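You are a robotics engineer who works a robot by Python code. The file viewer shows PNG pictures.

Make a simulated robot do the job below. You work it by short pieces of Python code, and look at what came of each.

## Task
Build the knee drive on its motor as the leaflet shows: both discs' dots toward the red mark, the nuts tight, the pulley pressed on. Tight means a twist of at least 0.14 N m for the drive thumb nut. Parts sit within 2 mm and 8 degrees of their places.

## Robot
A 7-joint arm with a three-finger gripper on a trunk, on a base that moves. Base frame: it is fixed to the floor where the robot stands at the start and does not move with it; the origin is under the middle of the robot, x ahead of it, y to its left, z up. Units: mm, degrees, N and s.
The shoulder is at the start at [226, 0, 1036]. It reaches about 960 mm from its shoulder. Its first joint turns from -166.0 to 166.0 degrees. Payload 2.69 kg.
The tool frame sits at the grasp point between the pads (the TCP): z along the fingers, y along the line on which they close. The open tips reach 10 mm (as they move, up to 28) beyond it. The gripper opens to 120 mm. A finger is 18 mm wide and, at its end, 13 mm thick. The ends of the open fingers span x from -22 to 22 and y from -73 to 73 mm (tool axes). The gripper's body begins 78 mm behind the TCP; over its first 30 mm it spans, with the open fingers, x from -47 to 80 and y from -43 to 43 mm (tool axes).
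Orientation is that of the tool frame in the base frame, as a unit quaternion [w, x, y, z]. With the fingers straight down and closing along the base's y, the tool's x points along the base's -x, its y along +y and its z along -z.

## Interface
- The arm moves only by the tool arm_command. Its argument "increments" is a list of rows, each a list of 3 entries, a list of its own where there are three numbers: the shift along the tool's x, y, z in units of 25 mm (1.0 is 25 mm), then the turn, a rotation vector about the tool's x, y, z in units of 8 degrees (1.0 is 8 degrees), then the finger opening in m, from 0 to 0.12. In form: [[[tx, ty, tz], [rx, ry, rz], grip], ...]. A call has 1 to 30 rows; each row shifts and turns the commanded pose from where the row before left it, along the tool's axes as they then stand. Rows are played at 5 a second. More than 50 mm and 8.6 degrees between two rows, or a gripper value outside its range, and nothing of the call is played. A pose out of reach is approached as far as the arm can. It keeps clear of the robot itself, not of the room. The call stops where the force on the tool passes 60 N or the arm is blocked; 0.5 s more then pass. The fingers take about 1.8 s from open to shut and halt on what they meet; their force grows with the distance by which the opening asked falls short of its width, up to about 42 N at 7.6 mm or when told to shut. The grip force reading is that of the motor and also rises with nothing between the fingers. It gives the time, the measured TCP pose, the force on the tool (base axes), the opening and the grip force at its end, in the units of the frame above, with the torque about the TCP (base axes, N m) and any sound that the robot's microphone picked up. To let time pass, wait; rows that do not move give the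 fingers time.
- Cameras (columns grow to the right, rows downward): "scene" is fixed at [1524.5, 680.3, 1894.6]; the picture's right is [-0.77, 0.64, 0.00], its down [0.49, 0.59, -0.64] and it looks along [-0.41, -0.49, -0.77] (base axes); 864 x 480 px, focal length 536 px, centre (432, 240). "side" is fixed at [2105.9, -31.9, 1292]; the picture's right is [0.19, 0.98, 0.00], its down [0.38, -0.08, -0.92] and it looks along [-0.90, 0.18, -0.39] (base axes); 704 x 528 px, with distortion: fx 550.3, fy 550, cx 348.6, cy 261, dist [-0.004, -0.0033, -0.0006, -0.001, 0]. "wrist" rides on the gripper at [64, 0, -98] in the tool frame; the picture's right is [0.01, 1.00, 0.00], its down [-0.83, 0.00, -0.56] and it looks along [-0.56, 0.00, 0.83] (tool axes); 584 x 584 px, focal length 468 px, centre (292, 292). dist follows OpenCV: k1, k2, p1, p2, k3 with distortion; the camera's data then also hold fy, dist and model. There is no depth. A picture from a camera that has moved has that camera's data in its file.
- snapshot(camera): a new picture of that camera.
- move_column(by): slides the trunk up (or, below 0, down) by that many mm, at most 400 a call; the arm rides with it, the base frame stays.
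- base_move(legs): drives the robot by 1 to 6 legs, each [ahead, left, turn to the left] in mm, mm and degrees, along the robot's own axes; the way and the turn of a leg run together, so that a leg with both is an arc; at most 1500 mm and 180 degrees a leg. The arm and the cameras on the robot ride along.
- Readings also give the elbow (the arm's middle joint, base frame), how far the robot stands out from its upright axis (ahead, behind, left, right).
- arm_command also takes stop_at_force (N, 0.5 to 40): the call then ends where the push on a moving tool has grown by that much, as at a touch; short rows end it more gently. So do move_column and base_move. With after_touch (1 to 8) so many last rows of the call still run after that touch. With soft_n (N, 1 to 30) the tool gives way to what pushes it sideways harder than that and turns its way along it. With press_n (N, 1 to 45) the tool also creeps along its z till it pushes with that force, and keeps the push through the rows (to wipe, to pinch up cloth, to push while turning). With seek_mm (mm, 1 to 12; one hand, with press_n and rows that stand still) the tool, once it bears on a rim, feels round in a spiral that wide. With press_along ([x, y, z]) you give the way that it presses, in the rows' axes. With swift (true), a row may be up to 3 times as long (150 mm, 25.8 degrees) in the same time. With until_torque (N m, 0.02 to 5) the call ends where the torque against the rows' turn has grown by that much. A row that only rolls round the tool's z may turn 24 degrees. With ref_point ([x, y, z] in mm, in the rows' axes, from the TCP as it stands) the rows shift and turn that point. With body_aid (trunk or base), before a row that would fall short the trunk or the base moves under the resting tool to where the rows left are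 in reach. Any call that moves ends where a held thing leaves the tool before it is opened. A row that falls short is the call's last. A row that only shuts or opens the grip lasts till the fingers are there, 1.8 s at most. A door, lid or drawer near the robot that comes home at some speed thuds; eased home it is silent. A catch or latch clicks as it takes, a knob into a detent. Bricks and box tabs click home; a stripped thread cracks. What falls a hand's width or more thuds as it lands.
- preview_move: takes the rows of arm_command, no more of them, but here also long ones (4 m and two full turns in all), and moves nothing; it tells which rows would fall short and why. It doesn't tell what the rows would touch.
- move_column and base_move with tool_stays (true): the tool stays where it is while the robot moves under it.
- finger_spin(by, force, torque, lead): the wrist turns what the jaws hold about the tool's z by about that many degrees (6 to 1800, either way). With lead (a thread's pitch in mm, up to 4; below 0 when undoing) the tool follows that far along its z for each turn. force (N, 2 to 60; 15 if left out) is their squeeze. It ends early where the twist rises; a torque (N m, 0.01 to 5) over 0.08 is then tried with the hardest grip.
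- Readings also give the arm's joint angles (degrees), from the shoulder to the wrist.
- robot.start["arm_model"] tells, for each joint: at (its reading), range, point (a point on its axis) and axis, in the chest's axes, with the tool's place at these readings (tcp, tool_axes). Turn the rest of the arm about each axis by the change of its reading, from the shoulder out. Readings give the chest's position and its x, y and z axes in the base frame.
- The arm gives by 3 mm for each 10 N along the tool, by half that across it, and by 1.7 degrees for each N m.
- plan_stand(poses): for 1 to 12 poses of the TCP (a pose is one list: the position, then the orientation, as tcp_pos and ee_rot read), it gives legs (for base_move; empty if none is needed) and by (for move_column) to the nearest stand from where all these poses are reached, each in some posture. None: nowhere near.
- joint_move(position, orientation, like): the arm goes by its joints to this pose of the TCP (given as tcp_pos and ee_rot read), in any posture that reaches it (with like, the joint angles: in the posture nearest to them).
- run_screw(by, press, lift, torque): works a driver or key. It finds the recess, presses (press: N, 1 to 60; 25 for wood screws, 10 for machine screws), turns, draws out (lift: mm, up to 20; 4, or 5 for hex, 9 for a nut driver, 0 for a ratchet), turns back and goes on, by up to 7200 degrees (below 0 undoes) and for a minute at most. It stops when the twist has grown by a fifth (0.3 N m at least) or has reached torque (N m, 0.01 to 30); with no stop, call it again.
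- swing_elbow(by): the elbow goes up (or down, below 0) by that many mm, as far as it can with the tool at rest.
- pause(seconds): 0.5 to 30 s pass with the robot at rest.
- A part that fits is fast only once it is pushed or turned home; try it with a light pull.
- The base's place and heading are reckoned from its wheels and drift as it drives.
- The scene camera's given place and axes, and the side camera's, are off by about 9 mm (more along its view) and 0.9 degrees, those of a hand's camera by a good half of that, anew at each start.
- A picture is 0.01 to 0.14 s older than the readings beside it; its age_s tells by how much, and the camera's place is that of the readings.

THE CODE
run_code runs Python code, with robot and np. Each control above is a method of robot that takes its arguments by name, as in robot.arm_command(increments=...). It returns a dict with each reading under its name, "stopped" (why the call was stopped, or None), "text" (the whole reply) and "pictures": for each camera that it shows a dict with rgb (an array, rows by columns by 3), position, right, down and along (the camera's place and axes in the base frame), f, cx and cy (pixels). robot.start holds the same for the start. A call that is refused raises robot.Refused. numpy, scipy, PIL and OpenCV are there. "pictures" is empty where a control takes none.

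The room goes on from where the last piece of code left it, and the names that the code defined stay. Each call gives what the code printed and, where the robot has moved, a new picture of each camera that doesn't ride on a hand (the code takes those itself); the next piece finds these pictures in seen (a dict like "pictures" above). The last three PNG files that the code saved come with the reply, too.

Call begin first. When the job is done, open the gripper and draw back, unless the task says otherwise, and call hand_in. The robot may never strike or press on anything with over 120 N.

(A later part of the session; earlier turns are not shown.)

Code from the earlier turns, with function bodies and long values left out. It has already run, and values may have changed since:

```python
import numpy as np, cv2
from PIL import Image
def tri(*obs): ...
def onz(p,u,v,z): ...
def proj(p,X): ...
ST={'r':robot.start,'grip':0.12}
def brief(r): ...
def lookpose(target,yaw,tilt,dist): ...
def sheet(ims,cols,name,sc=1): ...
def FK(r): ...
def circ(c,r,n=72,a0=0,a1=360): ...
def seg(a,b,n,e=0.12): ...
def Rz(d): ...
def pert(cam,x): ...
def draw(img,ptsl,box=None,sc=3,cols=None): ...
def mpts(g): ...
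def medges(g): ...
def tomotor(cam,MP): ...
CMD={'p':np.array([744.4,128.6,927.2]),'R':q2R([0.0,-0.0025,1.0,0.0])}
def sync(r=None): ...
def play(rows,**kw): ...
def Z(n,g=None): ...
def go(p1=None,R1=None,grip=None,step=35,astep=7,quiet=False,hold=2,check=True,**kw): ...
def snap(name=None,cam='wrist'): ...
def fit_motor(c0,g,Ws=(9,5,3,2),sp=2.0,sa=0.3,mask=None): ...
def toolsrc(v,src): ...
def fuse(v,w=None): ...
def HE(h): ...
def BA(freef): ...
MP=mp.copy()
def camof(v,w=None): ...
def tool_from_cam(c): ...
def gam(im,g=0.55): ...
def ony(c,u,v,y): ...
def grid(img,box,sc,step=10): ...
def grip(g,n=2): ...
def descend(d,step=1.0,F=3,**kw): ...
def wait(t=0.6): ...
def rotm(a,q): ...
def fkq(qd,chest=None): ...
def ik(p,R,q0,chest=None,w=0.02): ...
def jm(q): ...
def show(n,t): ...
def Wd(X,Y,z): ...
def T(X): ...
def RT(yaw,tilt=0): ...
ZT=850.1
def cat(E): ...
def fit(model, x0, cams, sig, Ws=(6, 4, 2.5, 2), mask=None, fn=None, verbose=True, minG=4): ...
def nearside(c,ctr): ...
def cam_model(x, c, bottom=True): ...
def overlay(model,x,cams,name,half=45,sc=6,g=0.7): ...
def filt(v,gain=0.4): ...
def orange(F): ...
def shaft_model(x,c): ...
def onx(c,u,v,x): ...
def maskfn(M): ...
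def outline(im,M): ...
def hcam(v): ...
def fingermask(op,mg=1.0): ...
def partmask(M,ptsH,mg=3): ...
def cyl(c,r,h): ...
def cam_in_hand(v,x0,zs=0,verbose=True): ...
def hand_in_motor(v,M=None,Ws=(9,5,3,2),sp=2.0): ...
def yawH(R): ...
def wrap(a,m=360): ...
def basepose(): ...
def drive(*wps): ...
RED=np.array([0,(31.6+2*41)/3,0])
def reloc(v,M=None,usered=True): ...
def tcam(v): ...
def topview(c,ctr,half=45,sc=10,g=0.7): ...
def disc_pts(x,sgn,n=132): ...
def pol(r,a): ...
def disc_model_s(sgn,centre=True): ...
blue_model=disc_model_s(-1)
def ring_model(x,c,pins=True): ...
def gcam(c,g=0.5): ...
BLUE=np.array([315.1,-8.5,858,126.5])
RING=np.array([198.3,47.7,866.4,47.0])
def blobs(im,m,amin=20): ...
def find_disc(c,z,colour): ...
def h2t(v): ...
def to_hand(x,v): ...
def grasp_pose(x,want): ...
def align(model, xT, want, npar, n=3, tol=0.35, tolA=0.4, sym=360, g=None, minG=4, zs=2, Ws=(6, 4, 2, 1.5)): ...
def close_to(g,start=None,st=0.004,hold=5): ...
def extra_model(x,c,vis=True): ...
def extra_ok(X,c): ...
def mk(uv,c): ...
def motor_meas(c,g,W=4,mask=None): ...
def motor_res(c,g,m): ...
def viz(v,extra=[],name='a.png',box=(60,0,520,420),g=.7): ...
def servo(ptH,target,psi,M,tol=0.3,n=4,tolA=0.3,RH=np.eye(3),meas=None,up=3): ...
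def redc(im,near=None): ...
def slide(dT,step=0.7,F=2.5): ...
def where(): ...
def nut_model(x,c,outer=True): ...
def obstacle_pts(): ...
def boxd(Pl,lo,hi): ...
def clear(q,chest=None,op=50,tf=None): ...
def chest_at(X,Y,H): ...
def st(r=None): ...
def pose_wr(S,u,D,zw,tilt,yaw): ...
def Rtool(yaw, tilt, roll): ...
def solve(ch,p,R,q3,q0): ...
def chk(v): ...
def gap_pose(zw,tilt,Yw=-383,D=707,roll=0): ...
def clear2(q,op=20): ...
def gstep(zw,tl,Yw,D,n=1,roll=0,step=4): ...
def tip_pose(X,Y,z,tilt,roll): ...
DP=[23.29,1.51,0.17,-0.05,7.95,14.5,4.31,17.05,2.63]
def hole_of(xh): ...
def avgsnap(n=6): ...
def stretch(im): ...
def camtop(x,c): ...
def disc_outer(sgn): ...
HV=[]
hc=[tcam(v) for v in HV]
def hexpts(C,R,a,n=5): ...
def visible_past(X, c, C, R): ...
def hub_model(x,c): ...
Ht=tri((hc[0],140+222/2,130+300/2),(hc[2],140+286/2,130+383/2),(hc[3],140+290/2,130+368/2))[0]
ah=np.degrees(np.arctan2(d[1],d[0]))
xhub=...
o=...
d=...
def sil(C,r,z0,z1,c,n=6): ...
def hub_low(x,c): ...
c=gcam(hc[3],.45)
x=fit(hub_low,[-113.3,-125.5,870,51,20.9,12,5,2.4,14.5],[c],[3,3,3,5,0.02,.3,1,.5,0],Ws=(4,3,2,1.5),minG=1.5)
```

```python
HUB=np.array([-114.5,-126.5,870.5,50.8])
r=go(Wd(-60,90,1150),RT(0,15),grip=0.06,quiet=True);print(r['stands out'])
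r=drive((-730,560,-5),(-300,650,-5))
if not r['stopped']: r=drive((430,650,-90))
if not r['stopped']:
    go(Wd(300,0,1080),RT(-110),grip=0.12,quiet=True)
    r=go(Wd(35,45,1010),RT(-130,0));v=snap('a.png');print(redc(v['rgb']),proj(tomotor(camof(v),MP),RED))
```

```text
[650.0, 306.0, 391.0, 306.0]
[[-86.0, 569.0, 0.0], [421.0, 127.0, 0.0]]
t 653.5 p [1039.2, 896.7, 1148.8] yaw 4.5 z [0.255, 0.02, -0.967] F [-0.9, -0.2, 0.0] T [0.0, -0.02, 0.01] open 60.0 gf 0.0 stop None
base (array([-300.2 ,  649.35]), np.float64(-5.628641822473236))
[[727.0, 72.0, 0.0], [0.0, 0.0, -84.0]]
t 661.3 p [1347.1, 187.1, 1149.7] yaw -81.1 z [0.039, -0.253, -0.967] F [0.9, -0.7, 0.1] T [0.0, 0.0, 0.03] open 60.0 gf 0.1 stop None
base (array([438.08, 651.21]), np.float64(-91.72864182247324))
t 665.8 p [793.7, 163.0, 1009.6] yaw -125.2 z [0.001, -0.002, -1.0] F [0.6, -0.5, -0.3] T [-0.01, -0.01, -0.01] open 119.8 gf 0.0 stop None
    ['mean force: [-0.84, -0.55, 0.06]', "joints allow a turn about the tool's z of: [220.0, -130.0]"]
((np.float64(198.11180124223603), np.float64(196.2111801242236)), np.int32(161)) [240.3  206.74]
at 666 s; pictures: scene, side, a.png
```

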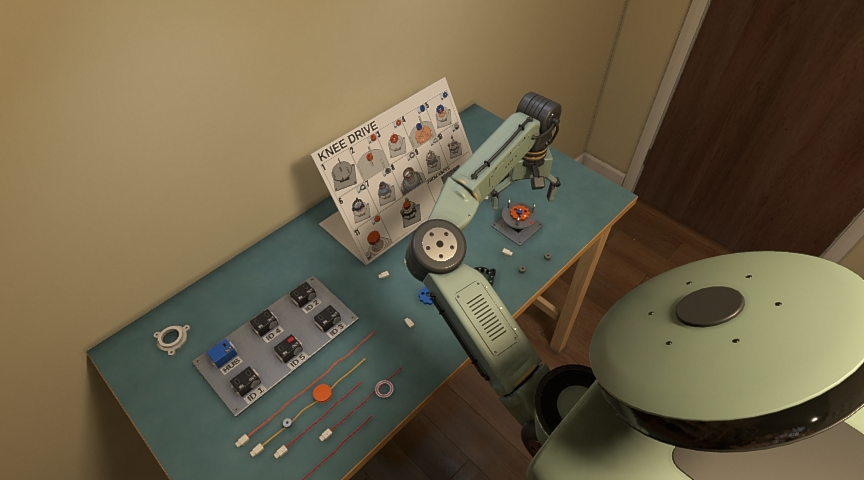

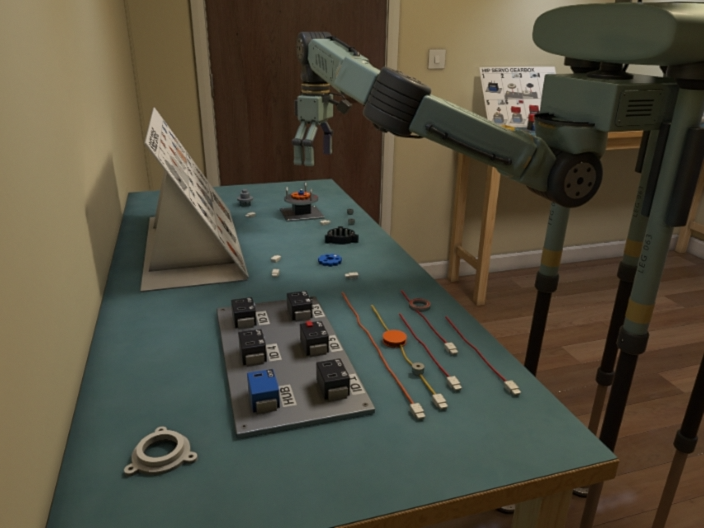

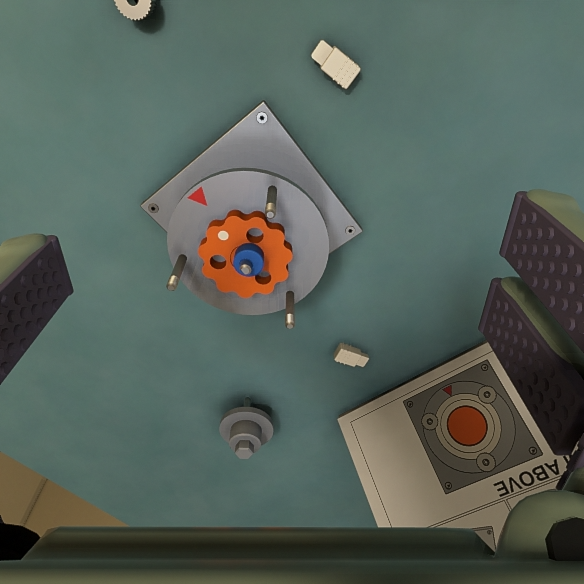

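```python
reloc(v,fingermask(120,2));print(basepose())
go(Wd(250,60,1060),RT(-110),quiet=True)
r=drive((400,540,-92))
def findmotor(yw=-130):
    if ST['grip']<0.1: grip(0.12)
    go(Wd(15,15,1000),RT(yw),quiet=True);v=snap();filt(v,0.7);reloc(v,fingermask(120,2))
    go(Wd(0,0,975),RT(yw+25),quiet=True);v=snap();filt(v,0.5);reloc(v,fingermask(120,2));print(basepose());return v
v=findmotor()
go(Wd(200,0,990),RT(-70),quiet=True)
X,Y,psi=grasp_pose(BLUE,(-0.9,0,147.27));print(X,Y,psi)
r=go(Wd(X,Y,930),RT(psi),grip=0.07);print(r['joint angles'],T(r['elbow']))
v=snap('a.png');filt(v);c=tcam(v)
xd=fit(blue_model,find_disc(c,858,'b')+DP,[c],[3,3,2,6]+[0]*9,Ws=(6,4,2,1.5),mask=maskfn(fingermask(70)))
```

```text
MP [748.43 131.78 894.18   2.91] z seen 893.24 (171, 176, 'BCD') [ 0.01 -0.    0.94  0.01 -0.07 -0.  ]
(array([430.14, 648.63]), np.float64(-89.80856662205659))
[[109.0, -30.0, 0.0], [0.0, 0.0, -2.0]]
t 669.4 p [948.2, 100.6, 1060.1] yaw -109.4 z [0.003, -0.0, -1.0] F [0.4, -1.3, -0.3] T [-0.04, 0.01, -0.02] open 119.8 gf 0.1 stop None
base (array([401.08, 539.76]), np.float64(-91.80856662205659))
MP [748.62 131.51 894.18   2.84] z seen 893.40 (169, 172, 'BCD') [ 0.    0.    0.78  0.02 -0.01  0.  ]
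MP [748.53 130.95 894.18   2.76] z seen 893.47 (144, 159, 'BC') [-0.    0.    0.7  -0.05 -0.02 -0.  ]
(array([399.49, 541.35]), np.float64(-91.6589652422812))
315.94151033363295 -8.819155696156285 -20.77000000000001
t 677.2 p [1065.2, 136.4, 929.5] yaw -18.1 z [-0.004, 0.003, -1.0] F [0.8, 0.3, -0.6] T [-0.01, 0.0, 0.0] open 69.6 gf 0.1 stop None
    ['mean force: [0.01, -0.27, 0.02]', "joints allow a turn about the tool's z of: [320.0, -30.0]"]
[-59.5, 109.5, 75.0, 132.1, -114.5, -87.3, -145.4] [ 664.53  105.79 1167.  ]
fit [315.13  -7.54 857.71 126.38  23.29   1.51   0.17  -0.05   7.95  14.5    4.31  17.05   2.63] inl 230 / 230 of 230 med 0.05 px
at 677 s; pictures: scene, side, a.png
```

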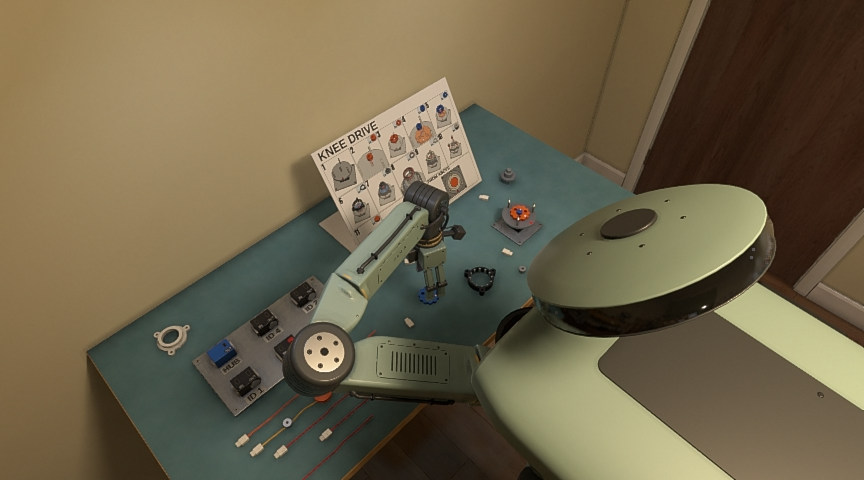

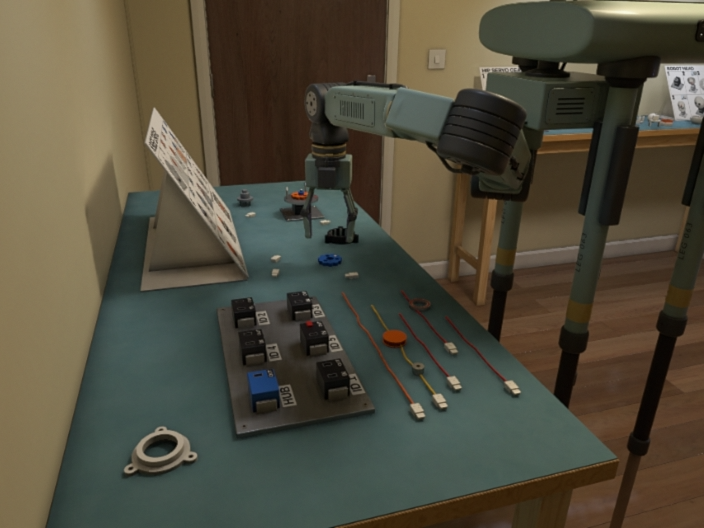

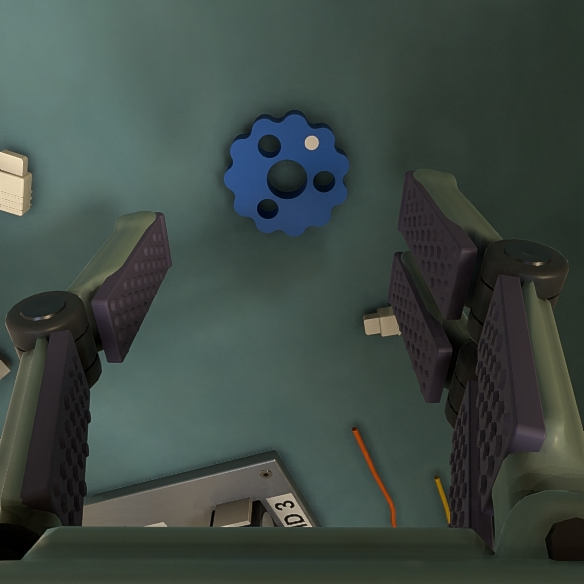

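```python
X,Y,psi=grasp_pose(xd,(-0.9,0.5,147.27))
go(Wd(X,Y,895),RT(psi),grip=0.06,quiet=True,step=12,stop_at_force=4)
go(Wd(X,Y,880),RT(psi),quiet=True,step=3,stop_at_force=4)
xh,v=align(blue_model,xd,(-0.9,0.5,147.27),9,tol=0.5)
r=close_to(0.044)
vg=snap();xh=fit(blue_model,xh,[hcam(vg)],[3,3,2,4]+[0]*9,Ws=(6,4,2,1.5),mask=maskfn(fingermask(vg['r']['opening'])))
go(CMD['p']+[0,0,100],quiet=True,step=15)
go(Wd(0,0,980),RT(90-xh[3]),quiet=True)
go(Wd(1.5,-0.5,MP[2]+30+35),RT(90-xh[3]),quiet=True,step=5,stop_at_force=4)
v=snap();filt(v)
xh=fit(blue_model,xh,[hcam(v)],[3,3,2,4]+[0]*9,Ws=(4,2,1.5),mask=maskfn(fingermask(v['r']['opening'])))
M=partmask(fingermask(v['r']['opening'],2),cyl(xh[:3],25,8))
bot=xh[:3]-[0,0,8];psi=89.9-xh[3]
v,p,R=servo(bot,[1.35,-0.15,32],psi,M,tol=0.45,tolA=0.45,n=3)
print('stud in hand',R.T@(pol(36,30)+[0,0,30]-p));viz(v)
```

```text
in hand [ -0.7    1.35 -22.82 147.22] e [0.2  0.85] -0.05
in hand [ -1.32   0.47 -22.52 147.24] e [-0.42 -0.03] -0.03
t 684.4 p [1064.1, 136.8, 880.2] yaw -18.1 z [0.001, -0.004, -1.0] F [-0.7, 0.6, 0.2] T [0.02, 0.0, 0.01] open 48.2 gf 18.6 stop None
    ['mean force: [0.25, 0.15, 0.09]', "joints allow a turn about the tool's z of: [320.0, -30.0]"]
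fit [ -1.24   0.59 -22.63 147.3   23.29   1.51   0.17  -0.05   7.95  14.5    4.31  17.05   2.63] inl 209 / 209 of 230 med 0.10 px
fit [ -1.16   0.59 -22.85 147.28  23.29   1.51   0.17  -0.05   7.95  14.5    4.31  17.05   2.63] inl 197 / 205 of 230 med 0.16 px
0 err [0.23 0.45 1.99] ang [-0.33  0.05 -0.13] (104, 105, 'AC') F [0.5, 0.4, -0.3]
1 err [-0.44 -0.02  0.11] ang [ 0.02 -0.28 -0.14] (105, 105, 'AC') F [0.5, -0.2, -0.6]
stud in hand [ -0.23  35.87 -33.11]
at 692 s; pictures: scene, side, a.png
```

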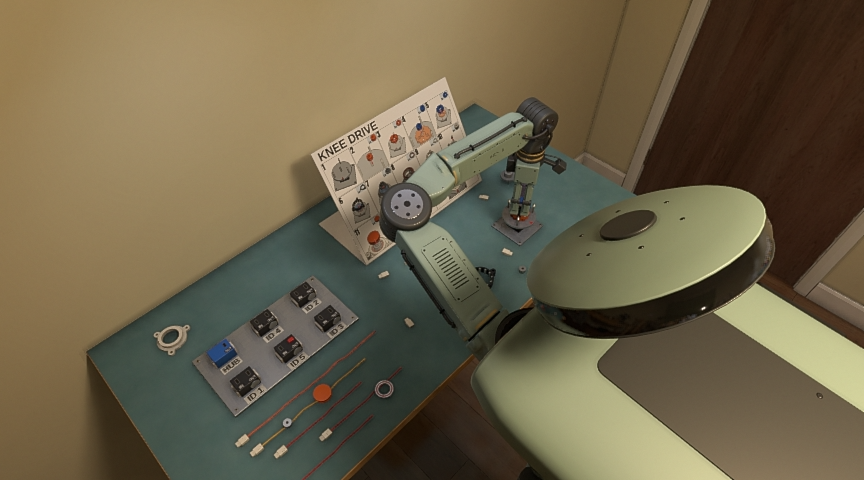

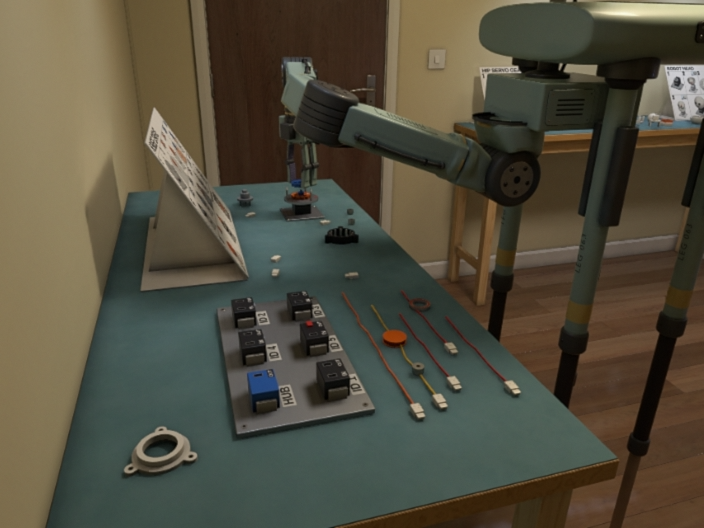

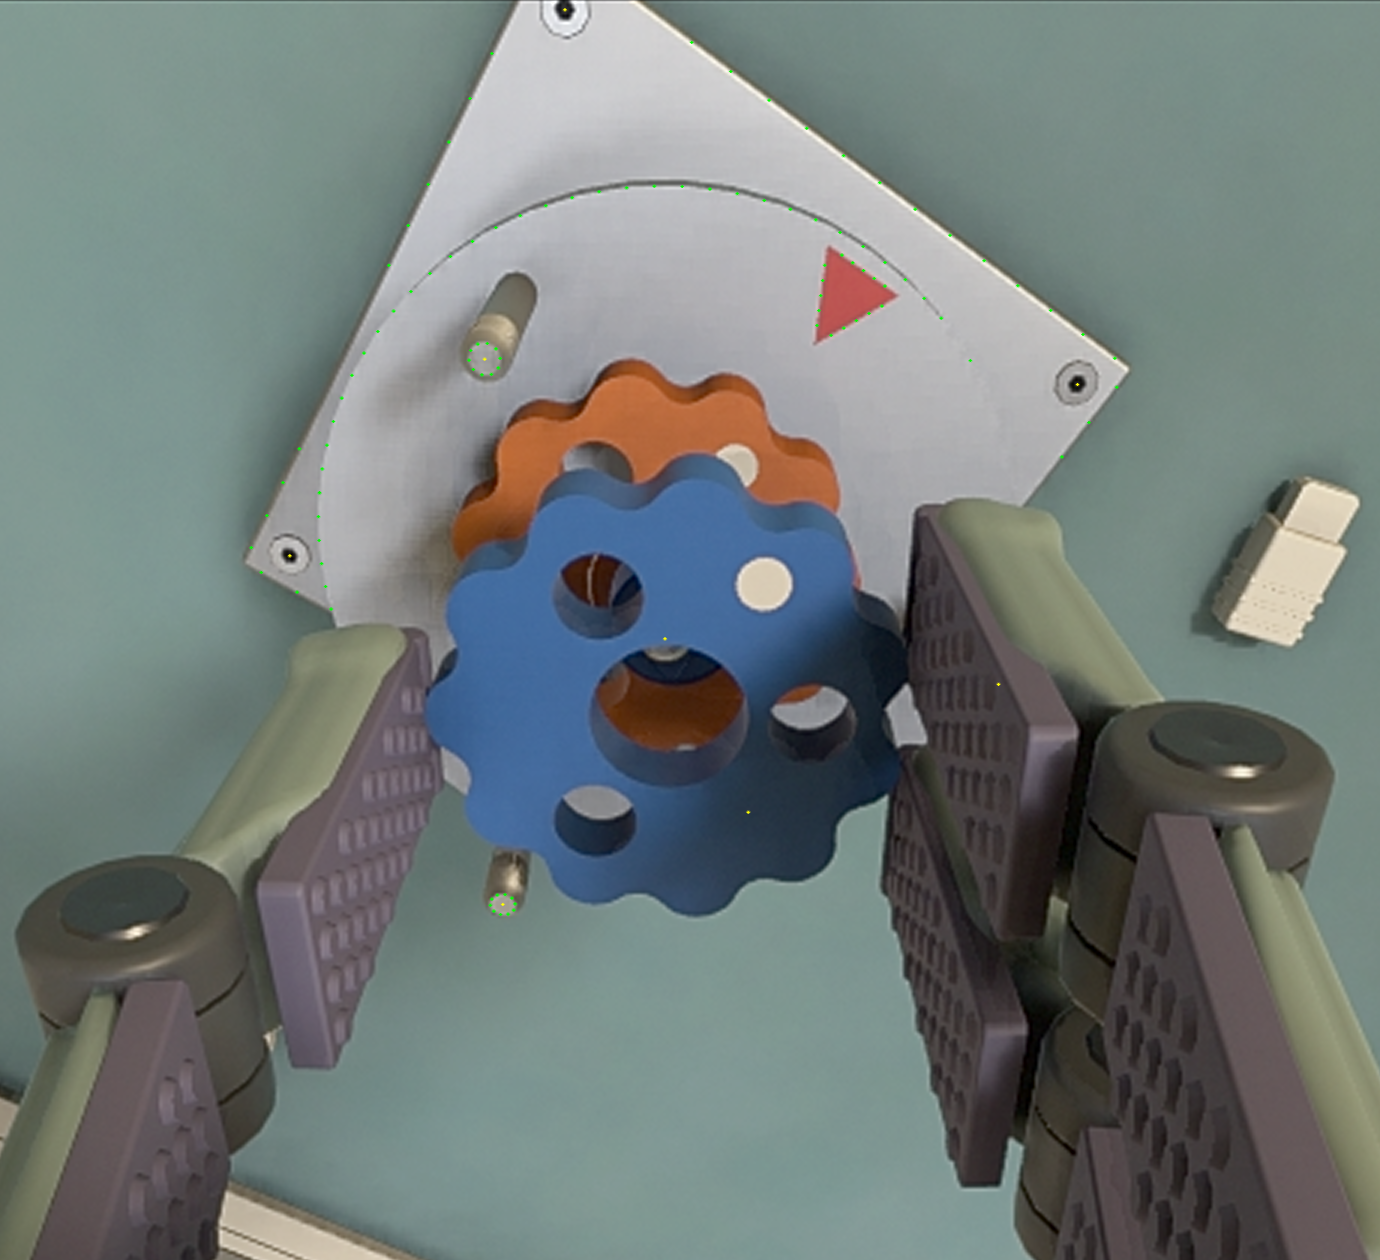

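```python
r=descend(13,0.7,3);brief(r)
assert not r['stopped']
v,p,R=servo(bot,[1.35,-0.15,18.5],psi,M,tol=0.28,tolA=0.4,n=5)
r=descend(13,0.45,4);brief(r)
v=snap();xh2=fit(blue_model,xh,[hcam(v)],[3,3,2,4]+[0]*9,Ws=(4,2,1.5),mask=maskfn(fingermask(v['r']['opening'])))
p,R,x,q=hand_in_motor(v,M);print(p+R@(xh2[:3]-[0,0,8]),xh2[3]+yawH(R),q);viz(v)
```

```text
t 695.7 p [748.4, 129.6, 943.0] yaw -54.8 z [0.007, 0.001, -1.0] F [-0.2, 0.2, 0.2] T [-0.01, -0.04, -0.03] open 48.2 gf 19.3 stop None
    ["joints allow a turn about the tool's z of: [300.0, -40.0]"]
0 err [-0.34  1.01  0.83] ang [ 0.   -0.29 -0.15] (104, 106, 'C') F [-0.2, 0.2, 0.2]
1 err [-0.43 -0.    0.03] ang [0.01 0.43 0.37] (103, 105, 'C') F [-0.8, 0.3, -0.6]
2 err [ 0.11 -0.17  0.17] ang [ 0.03 -0.27 -0.16] (104, 105, 'C') F [0.1, 1.2, -0.6]
t 705.5 p [750.5, 129.9, 931.4] yaw -54.8 z [0.005, -0.003, -1.0] F [-0.6, 0.8, 3.0] T [-0.03, 0.04, 0.03] open 48.2 gf 18.9 stop None
    ["joints allow a turn about the tool's z of: [300.0, -40.0]"]
fit [ -1.21   0.58 -22.75 147.33  23.29   1.51   0.17  -0.05   7.95  14.5    4.31  17.05   2.63] inl 195 / 202 of 230 med 0.17 px
[ 1.63 -0.38  8.18] 89.84545427825284 (117, 119, 'C')
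at 706 s; pictures: scene, side, a.png
```

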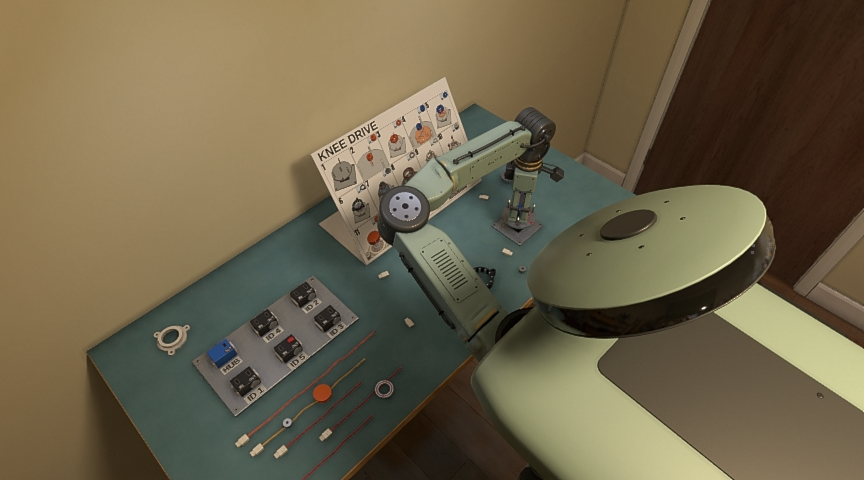

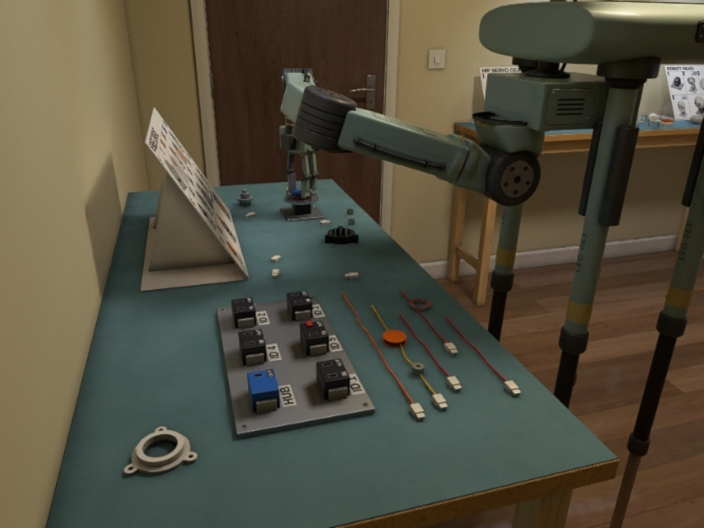

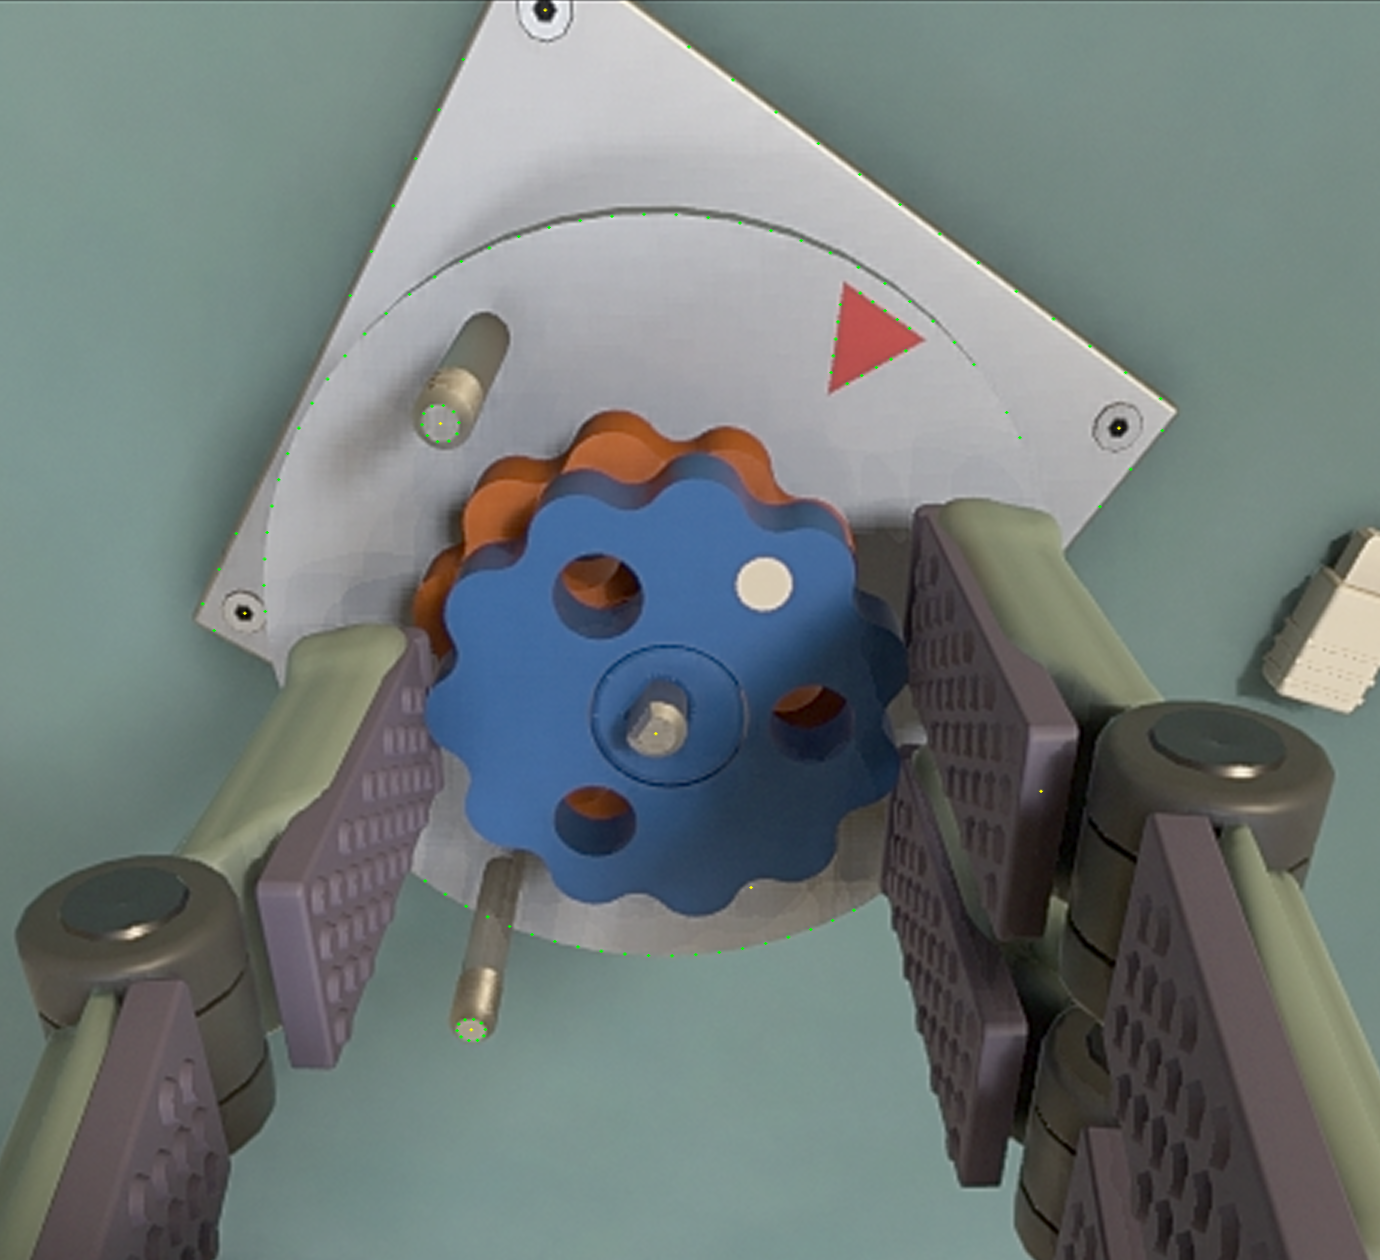

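```python
grip(0.055);r=go(CMD['p']+[0,0,35],step=2.5,stop_at_force=4,quiet=True);print(r['stopped']);grip(0.11)
CV=[]
for yw in (-57,-150):
    go(Wd(0,0,970),RT(yw),quiet=True);v=snap();filt(v);p,R,x,q=hand_in_motor(v,fingermask(110,2));CV.append(v['c'])
xx=fit(blue_model,[1.5,0,16,90]+DP,CV,[1,1,1,4]+[0]*9,Ws=(4,2,1.5))
def omask(uv,c):
    X=disc_pts([-1.5,0,8,90]+DP[:4],1)[0];cp=c['position'];h=X+((16-8)/(cp[2]-8))*(cp-X)
    B=disc_pts(xx,-1)[0][:,:2].astype(np.float32)
    return np.array([cv2.pointPolygonTest(B,(float(a[0]),float(a[1])),True)<-0.8 and cv2.pointPolygonTest(B,(float(b[0]),float(b[1])),True)<-0.8 for a,b in zip(X,h)])
xo_=fit(disc_outer(1),[-1.5,0,7.9,90]+DP[:4],CV,[.3,.3,0,4,0,0,0,0],Ws=(3,2,1.5),mask=omask)
sheet([draw(gam(c['rgb'],.8),[proj(c,disc_pts(xo_,1)[0])[omask(0,c)]],(160,80,420,340),3) for c in CV],2,'a.png')
```

```text
None
fit [ 1.36 -0.1  15.88 89.93 23.29  1.51  0.17 -0.05  7.95 14.5   4.31 17.05  2.63] inl 454 / 460 of 460 med 0.11 px
fit [-1.5  -0.15  7.9  89.54 23.29  1.51  0.17 -0.05] inl 43 / 47 of 264 med 0.15 px
at 716 s; pictures: scene, side, a.png
```

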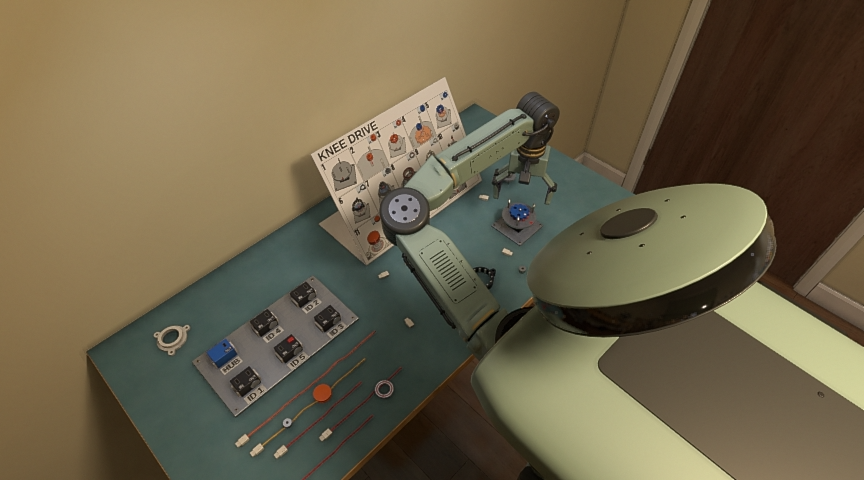

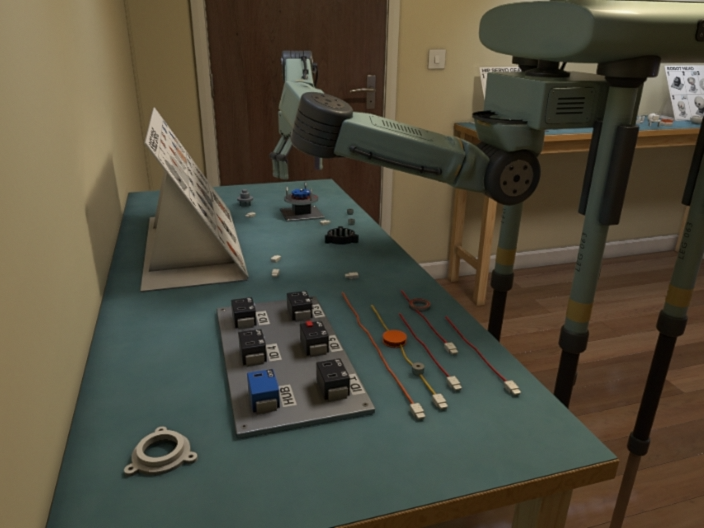

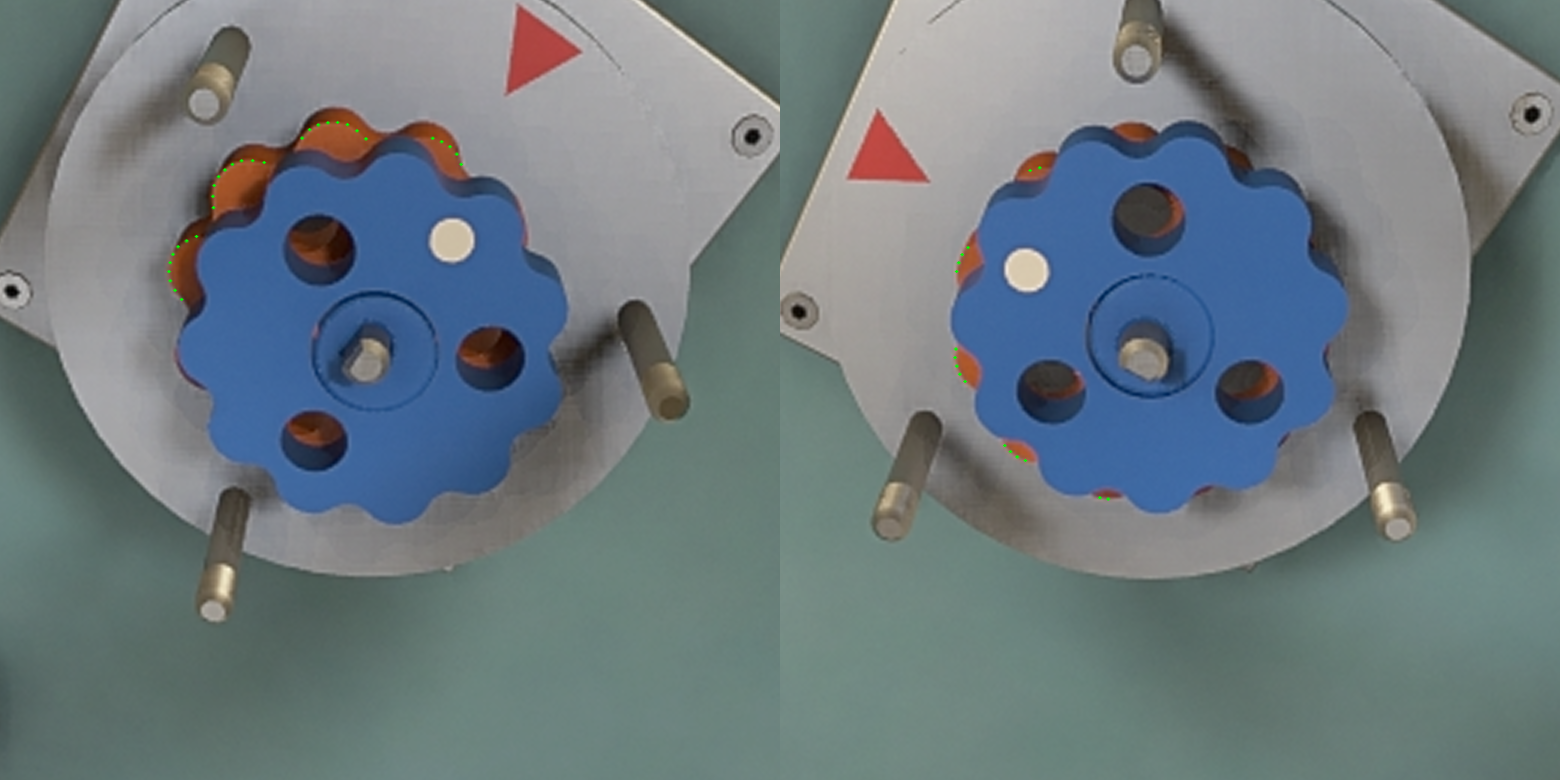

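```python
RP=[30.95,36.0,6.46,2.77,25.95,1.6,26.57]
go(Wd(100,30,990),RT(-90),quiet=True)
X,Y,psi=grasp_pose(RING,(0,-5,90));print(X,Y,psi)
r=go(Wd(X,Y,925),RT(psi),grip=0.088)
v=snap();filt(v);c=gcam(tcam(v))
xr=fit(ring_model,list(RING)+RP,[c],[3,3,2,3]+[0]*7,Ws=(7,4,2,1.5),minG=2.5,mask=maskfn(fingermask(88)))
X,Y,psi=grasp_pose(xr,(0,-5,90))
go(Wd(X,Y,881),RT(psi),quiet=True,step=3,stop_at_force=4)
xh,v=align(ring_model,xr,(0,-5,90),7,tol=0.5,g=0.5,minG=2.5)
Image.fromarray(gam(v['rgb'],.6)).save('b.png')
r=close_to(0.066)
vg=snap();xh=fit(ring_model,xh,[gcam(hcam(vg))],[3,3,2,4]+[0]*7,Ws=(6,4,2,1.5),mask=maskfn(fingermask(vg['r']['opening'])),minG=2.5)
Image.fromarray(draw(gam(vg['rgb'],.5),[proj(hcam(vg),ring_model(xh,0)[0])],(100,90,470,420),3)).save('a.png')
```

```text
201.7099918003125 51.356768508095854 -43.0
t 719.8 p [946.7, 192.4, 924.0] yaw -40.2 z [-0.006, 0.0, -1.0] F [-0.3, -0.3, -0.3] T [0.0, -0.02, 0.0] open 88.4 gf 0.0 stop None
    ['mean force: [0.16, 0.3, -0.66]', "joints allow a turn about the tool's z of: [330.0, -30.0]"]
fit [197.86  48.92 866.83  46.85  30.95  36.     6.46   2.77  25.95   1.6   26.57] inl 256 / 268 of 270 med 0.11 px
in hand [ -0.28  -4.71 -15.27  89.96] e [-0.28  0.29] -0.04
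t 726.8 p [946.3, 193.1, 881.9] yaw -40.2 z [0.0, 0.0, -1.0] F [0.2, 0.3, 0.0] T [0.05, 0.0, 0.05] open 71.3 gf 23.9 stop None
    ['mean force: [-0.08, 0.18, 0.01]', "joints allow a turn about the tool's z of: [320.0, -30.0]"]
fit [ -0.07  -4.59 -15.46  89.48  30.95  36.     6.46   2.77  25.95   1.6   26.57] inl 234 / 239 of 270 med 0.11 px
at 727 s; pictures: scene, side, b.png, a.png
```

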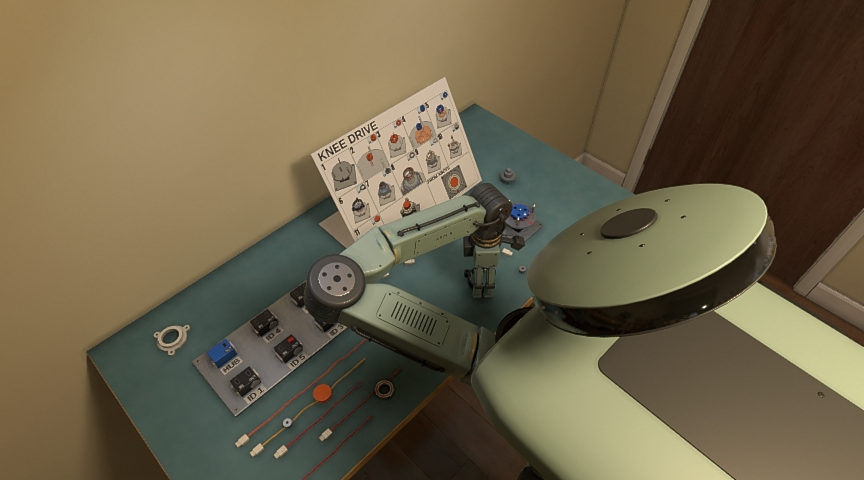

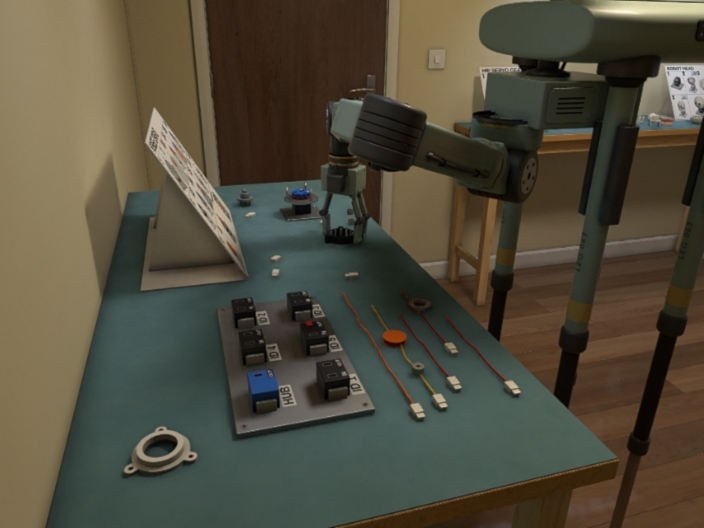

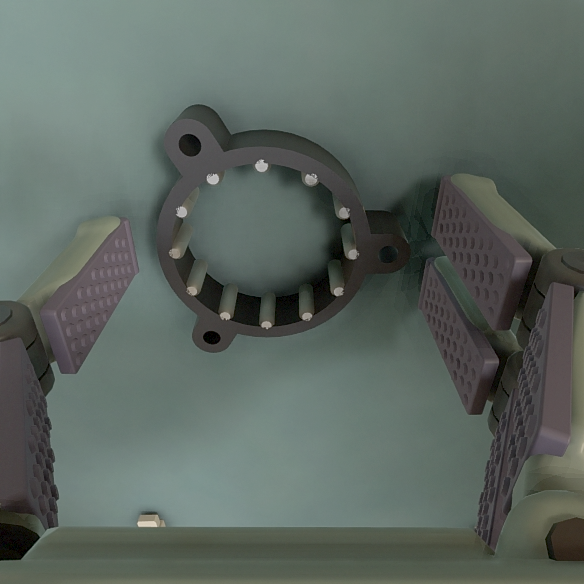

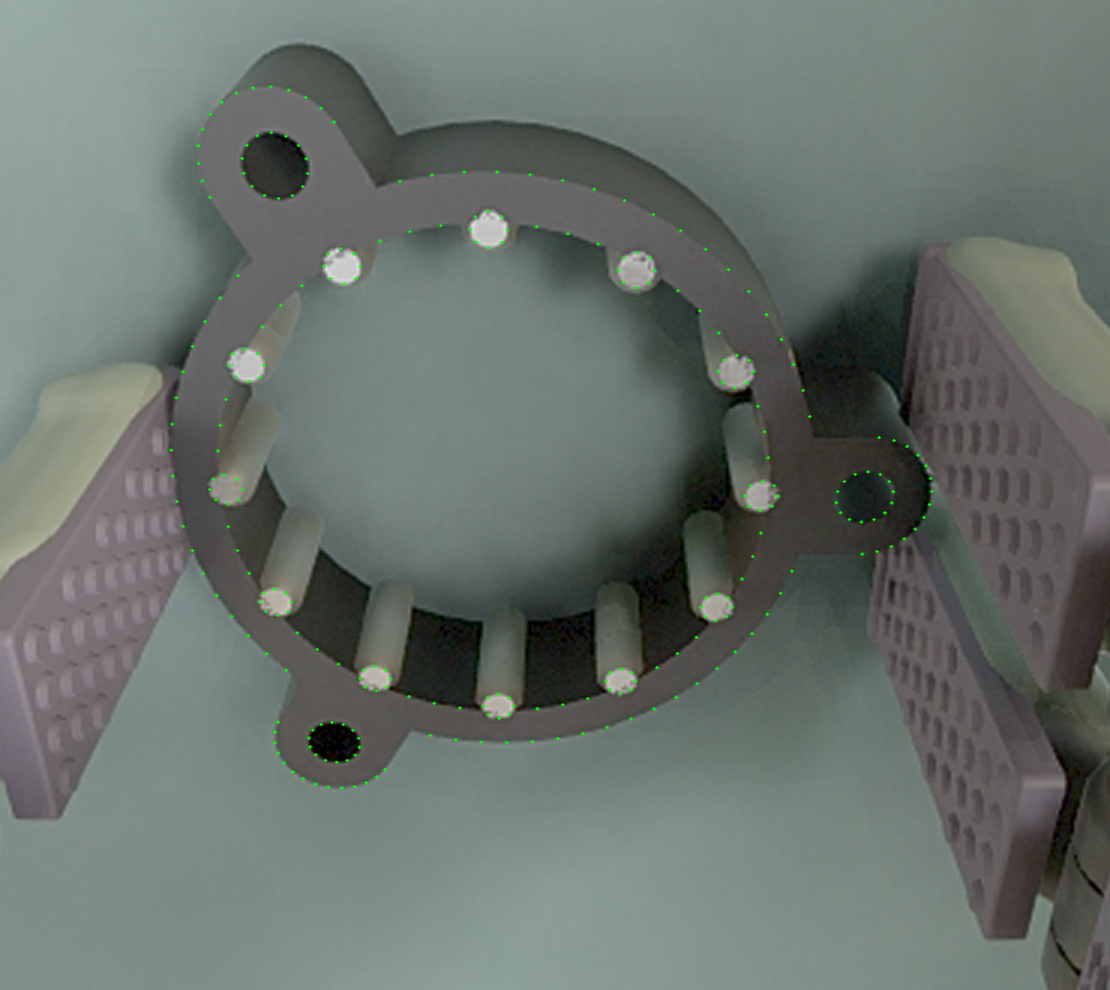

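```python
go(CMD['p']+[0,0,110],quiet=True,step=15)
psi=30-xh[3];bot=xh[:3]-[0,0,16.5]
d=Rz(psi)@bot
go(Wd(-d[0],-d[1],990),RT(psi),quiet=True)
go(Wd(-d[0],-d[1],MP[2]-bot[2]+35),RT(psi),quiet=True,step=5,stop_at_force=4)
v=snap();filt(v)
xh=fit(ring_model,xh,[gcam(hcam(v))],[3,3,2,4]+[0]*7,Ws=(3,2,1.5),mask=maskfn(fingermask(v['r']['opening'])),minG=2.5)
def ringmask(xh,op,h=16.5,R=31,re=6.6):
    M=partmask(fingermask(op,2),cyl(xh[:3],R,h))
    for k in (0,120,240): M=partmask(M,np.vstack([cyl(xh[:3]+pol(36,xh[3]+k),re,h),cyl(xh[:3]+pol(28,xh[3]+k),re,h)]))
    return M
M=ringmask(xh,71);psi=30-xh[3];bot=xh[:3]-[0,0,16.5]
v,p,R=servo(bot,[0,0,32.5],psi,M,tol=0.35,tolA=0.4,n=5);viz(v)
```

```text
fit [ -0.07  -4.58 -15.51  89.48  30.95  36.     6.46   2.77  25.95   1.6   26.57] inl 218 / 232 of 270 med 0.17 px
0 err [ 0.05 -1.48  3.82] ang [-0.21 -0.25  0.29] (80, 82, 'C') F [-0.2, 0.1, -0.9]
1 err [-0.06  0.6  -0.17] ang [ 0.13  0.09 -0.2 ] (81, 86, 'BC') F [-0.1, 0.6, -0.3]
2 err [-0.12  0.57  0.31] ang [ 0.14  0.09 -0.19] (83, 85, 'BC') F [-0.8, 0.2, -0.6]
3 err [0.1  0.28 0.42] ang [ 0.13  0.09 -0.2 ] (85, 89, 'BC') F [0.1, -0.2, -0.7]
at 737 s; pictures: scene, side, a.png
```

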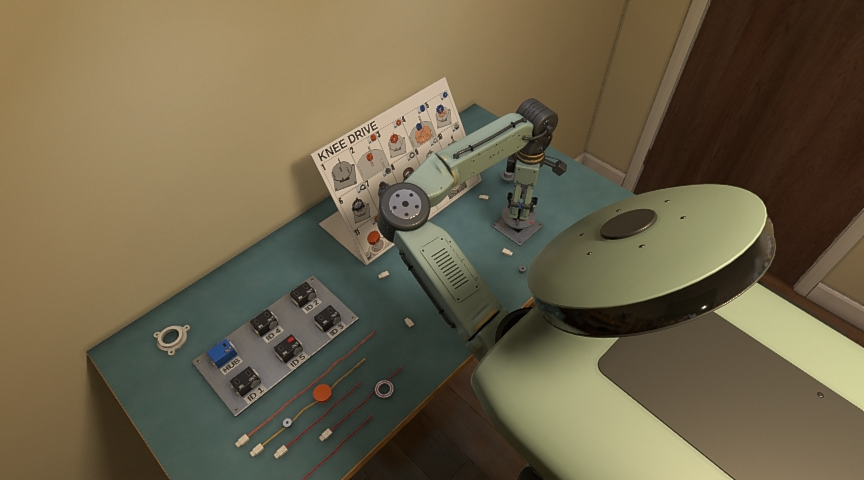

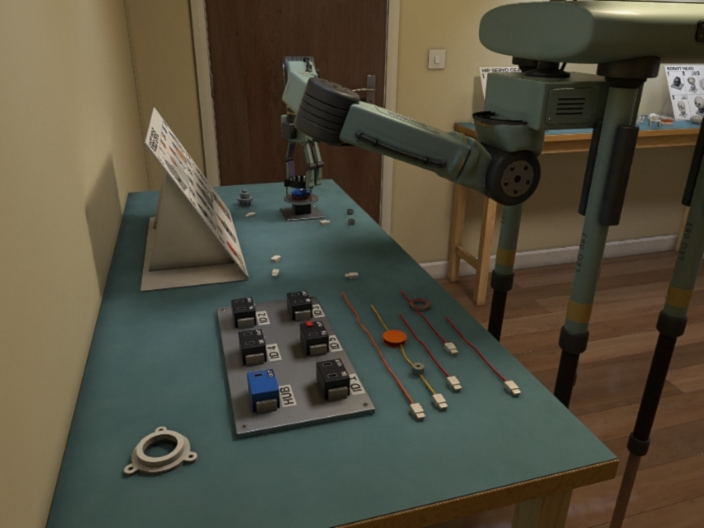

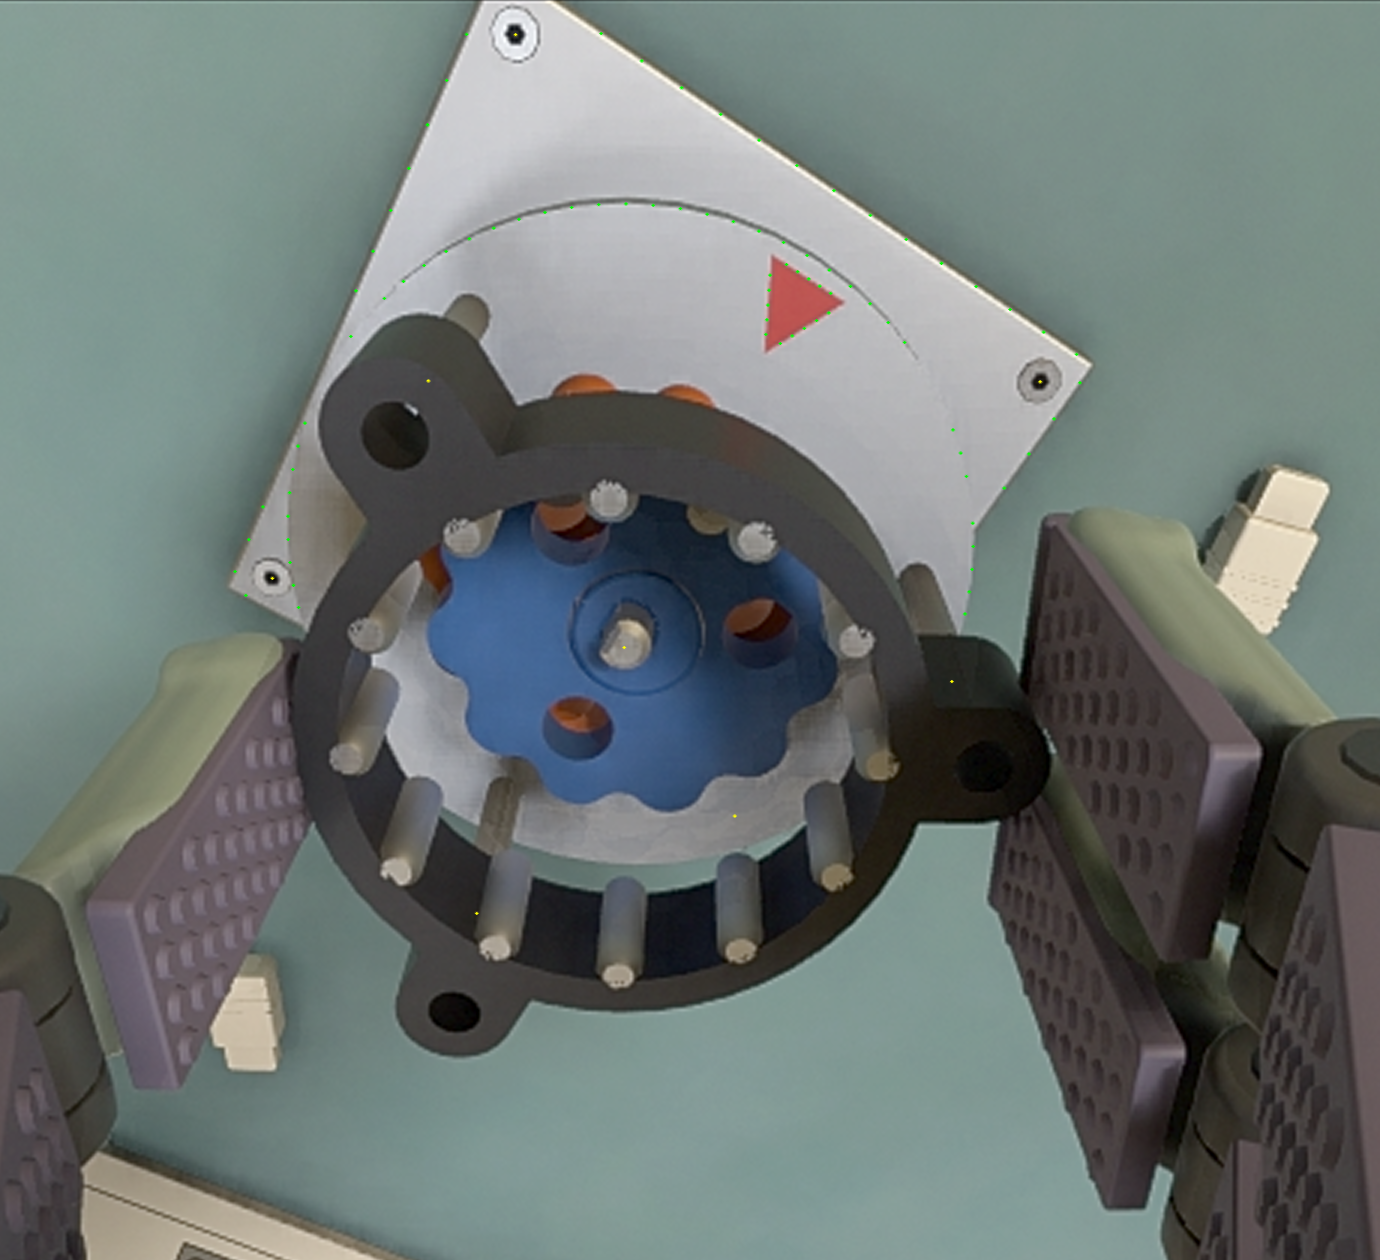

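```python
ST['studs']=False
def report(M,pt,name=None):
    v=snap();p,R,x,q=hand_in_motor(v,M);b=p+R@pt;print('at',b,'yaw %.2f'%yawH(R),'tilt',np.degrees(R[:2,2]),q,'F',ST['r']['force'],'T',ST['r']['torque'],ST['r']['stopped'] and ST['r']['stopped'][:20])
    if name: viz(v,name=name)
    return b,v
r=descend(14,0.5,5);b,v=report(M,bot)
if not r['stopped']:
    r=descend(12,0.45,5);b,v=report(M,bot)
if not r['stopped']:
    r=descend(11,0.45,6);b,v=report(M,bot)
fit(ring_model,xh,[gcam(hcam(v))],[3,3,2,4]+[0]*7,Ws=(3,2,1.5),mask=maskfn(fingermask(v['r']['opening'])),minG=2.5)
viz(v)
```

```text
at [ 0.33  0.26 18.72] yaw -59.64 tilt [ 0.18 -0.1 ] (83, 88, 'BC') F [0.4, -0.4, -0.8] T [0.01, 0.0, 0.0] None
at [ 0.22 -0.05  7.94] yaw -59.64 tilt [ 0.11 -0.15] (77, 79, 'BC') F [0.6, 0.6, -1.5] T [0.0, 0.0, 0.01] None
at [0.08 0.22 0.7 ] yaw -59.62 tilt [ 0.15 -0.13] (81, 83, 'BC') F [1.4, 1.3, 0.6] T [-0.04, 0.01, -0.01] stopped in row 25: t
fit [ -0.15  -4.55 -15.38  89.41  30.95  36.     6.46   2.77  25.95   1.6   26.57] inl 210 / 235 of 270 med 0.21 px
at 755 s; pictures: scene, side, a.png
```

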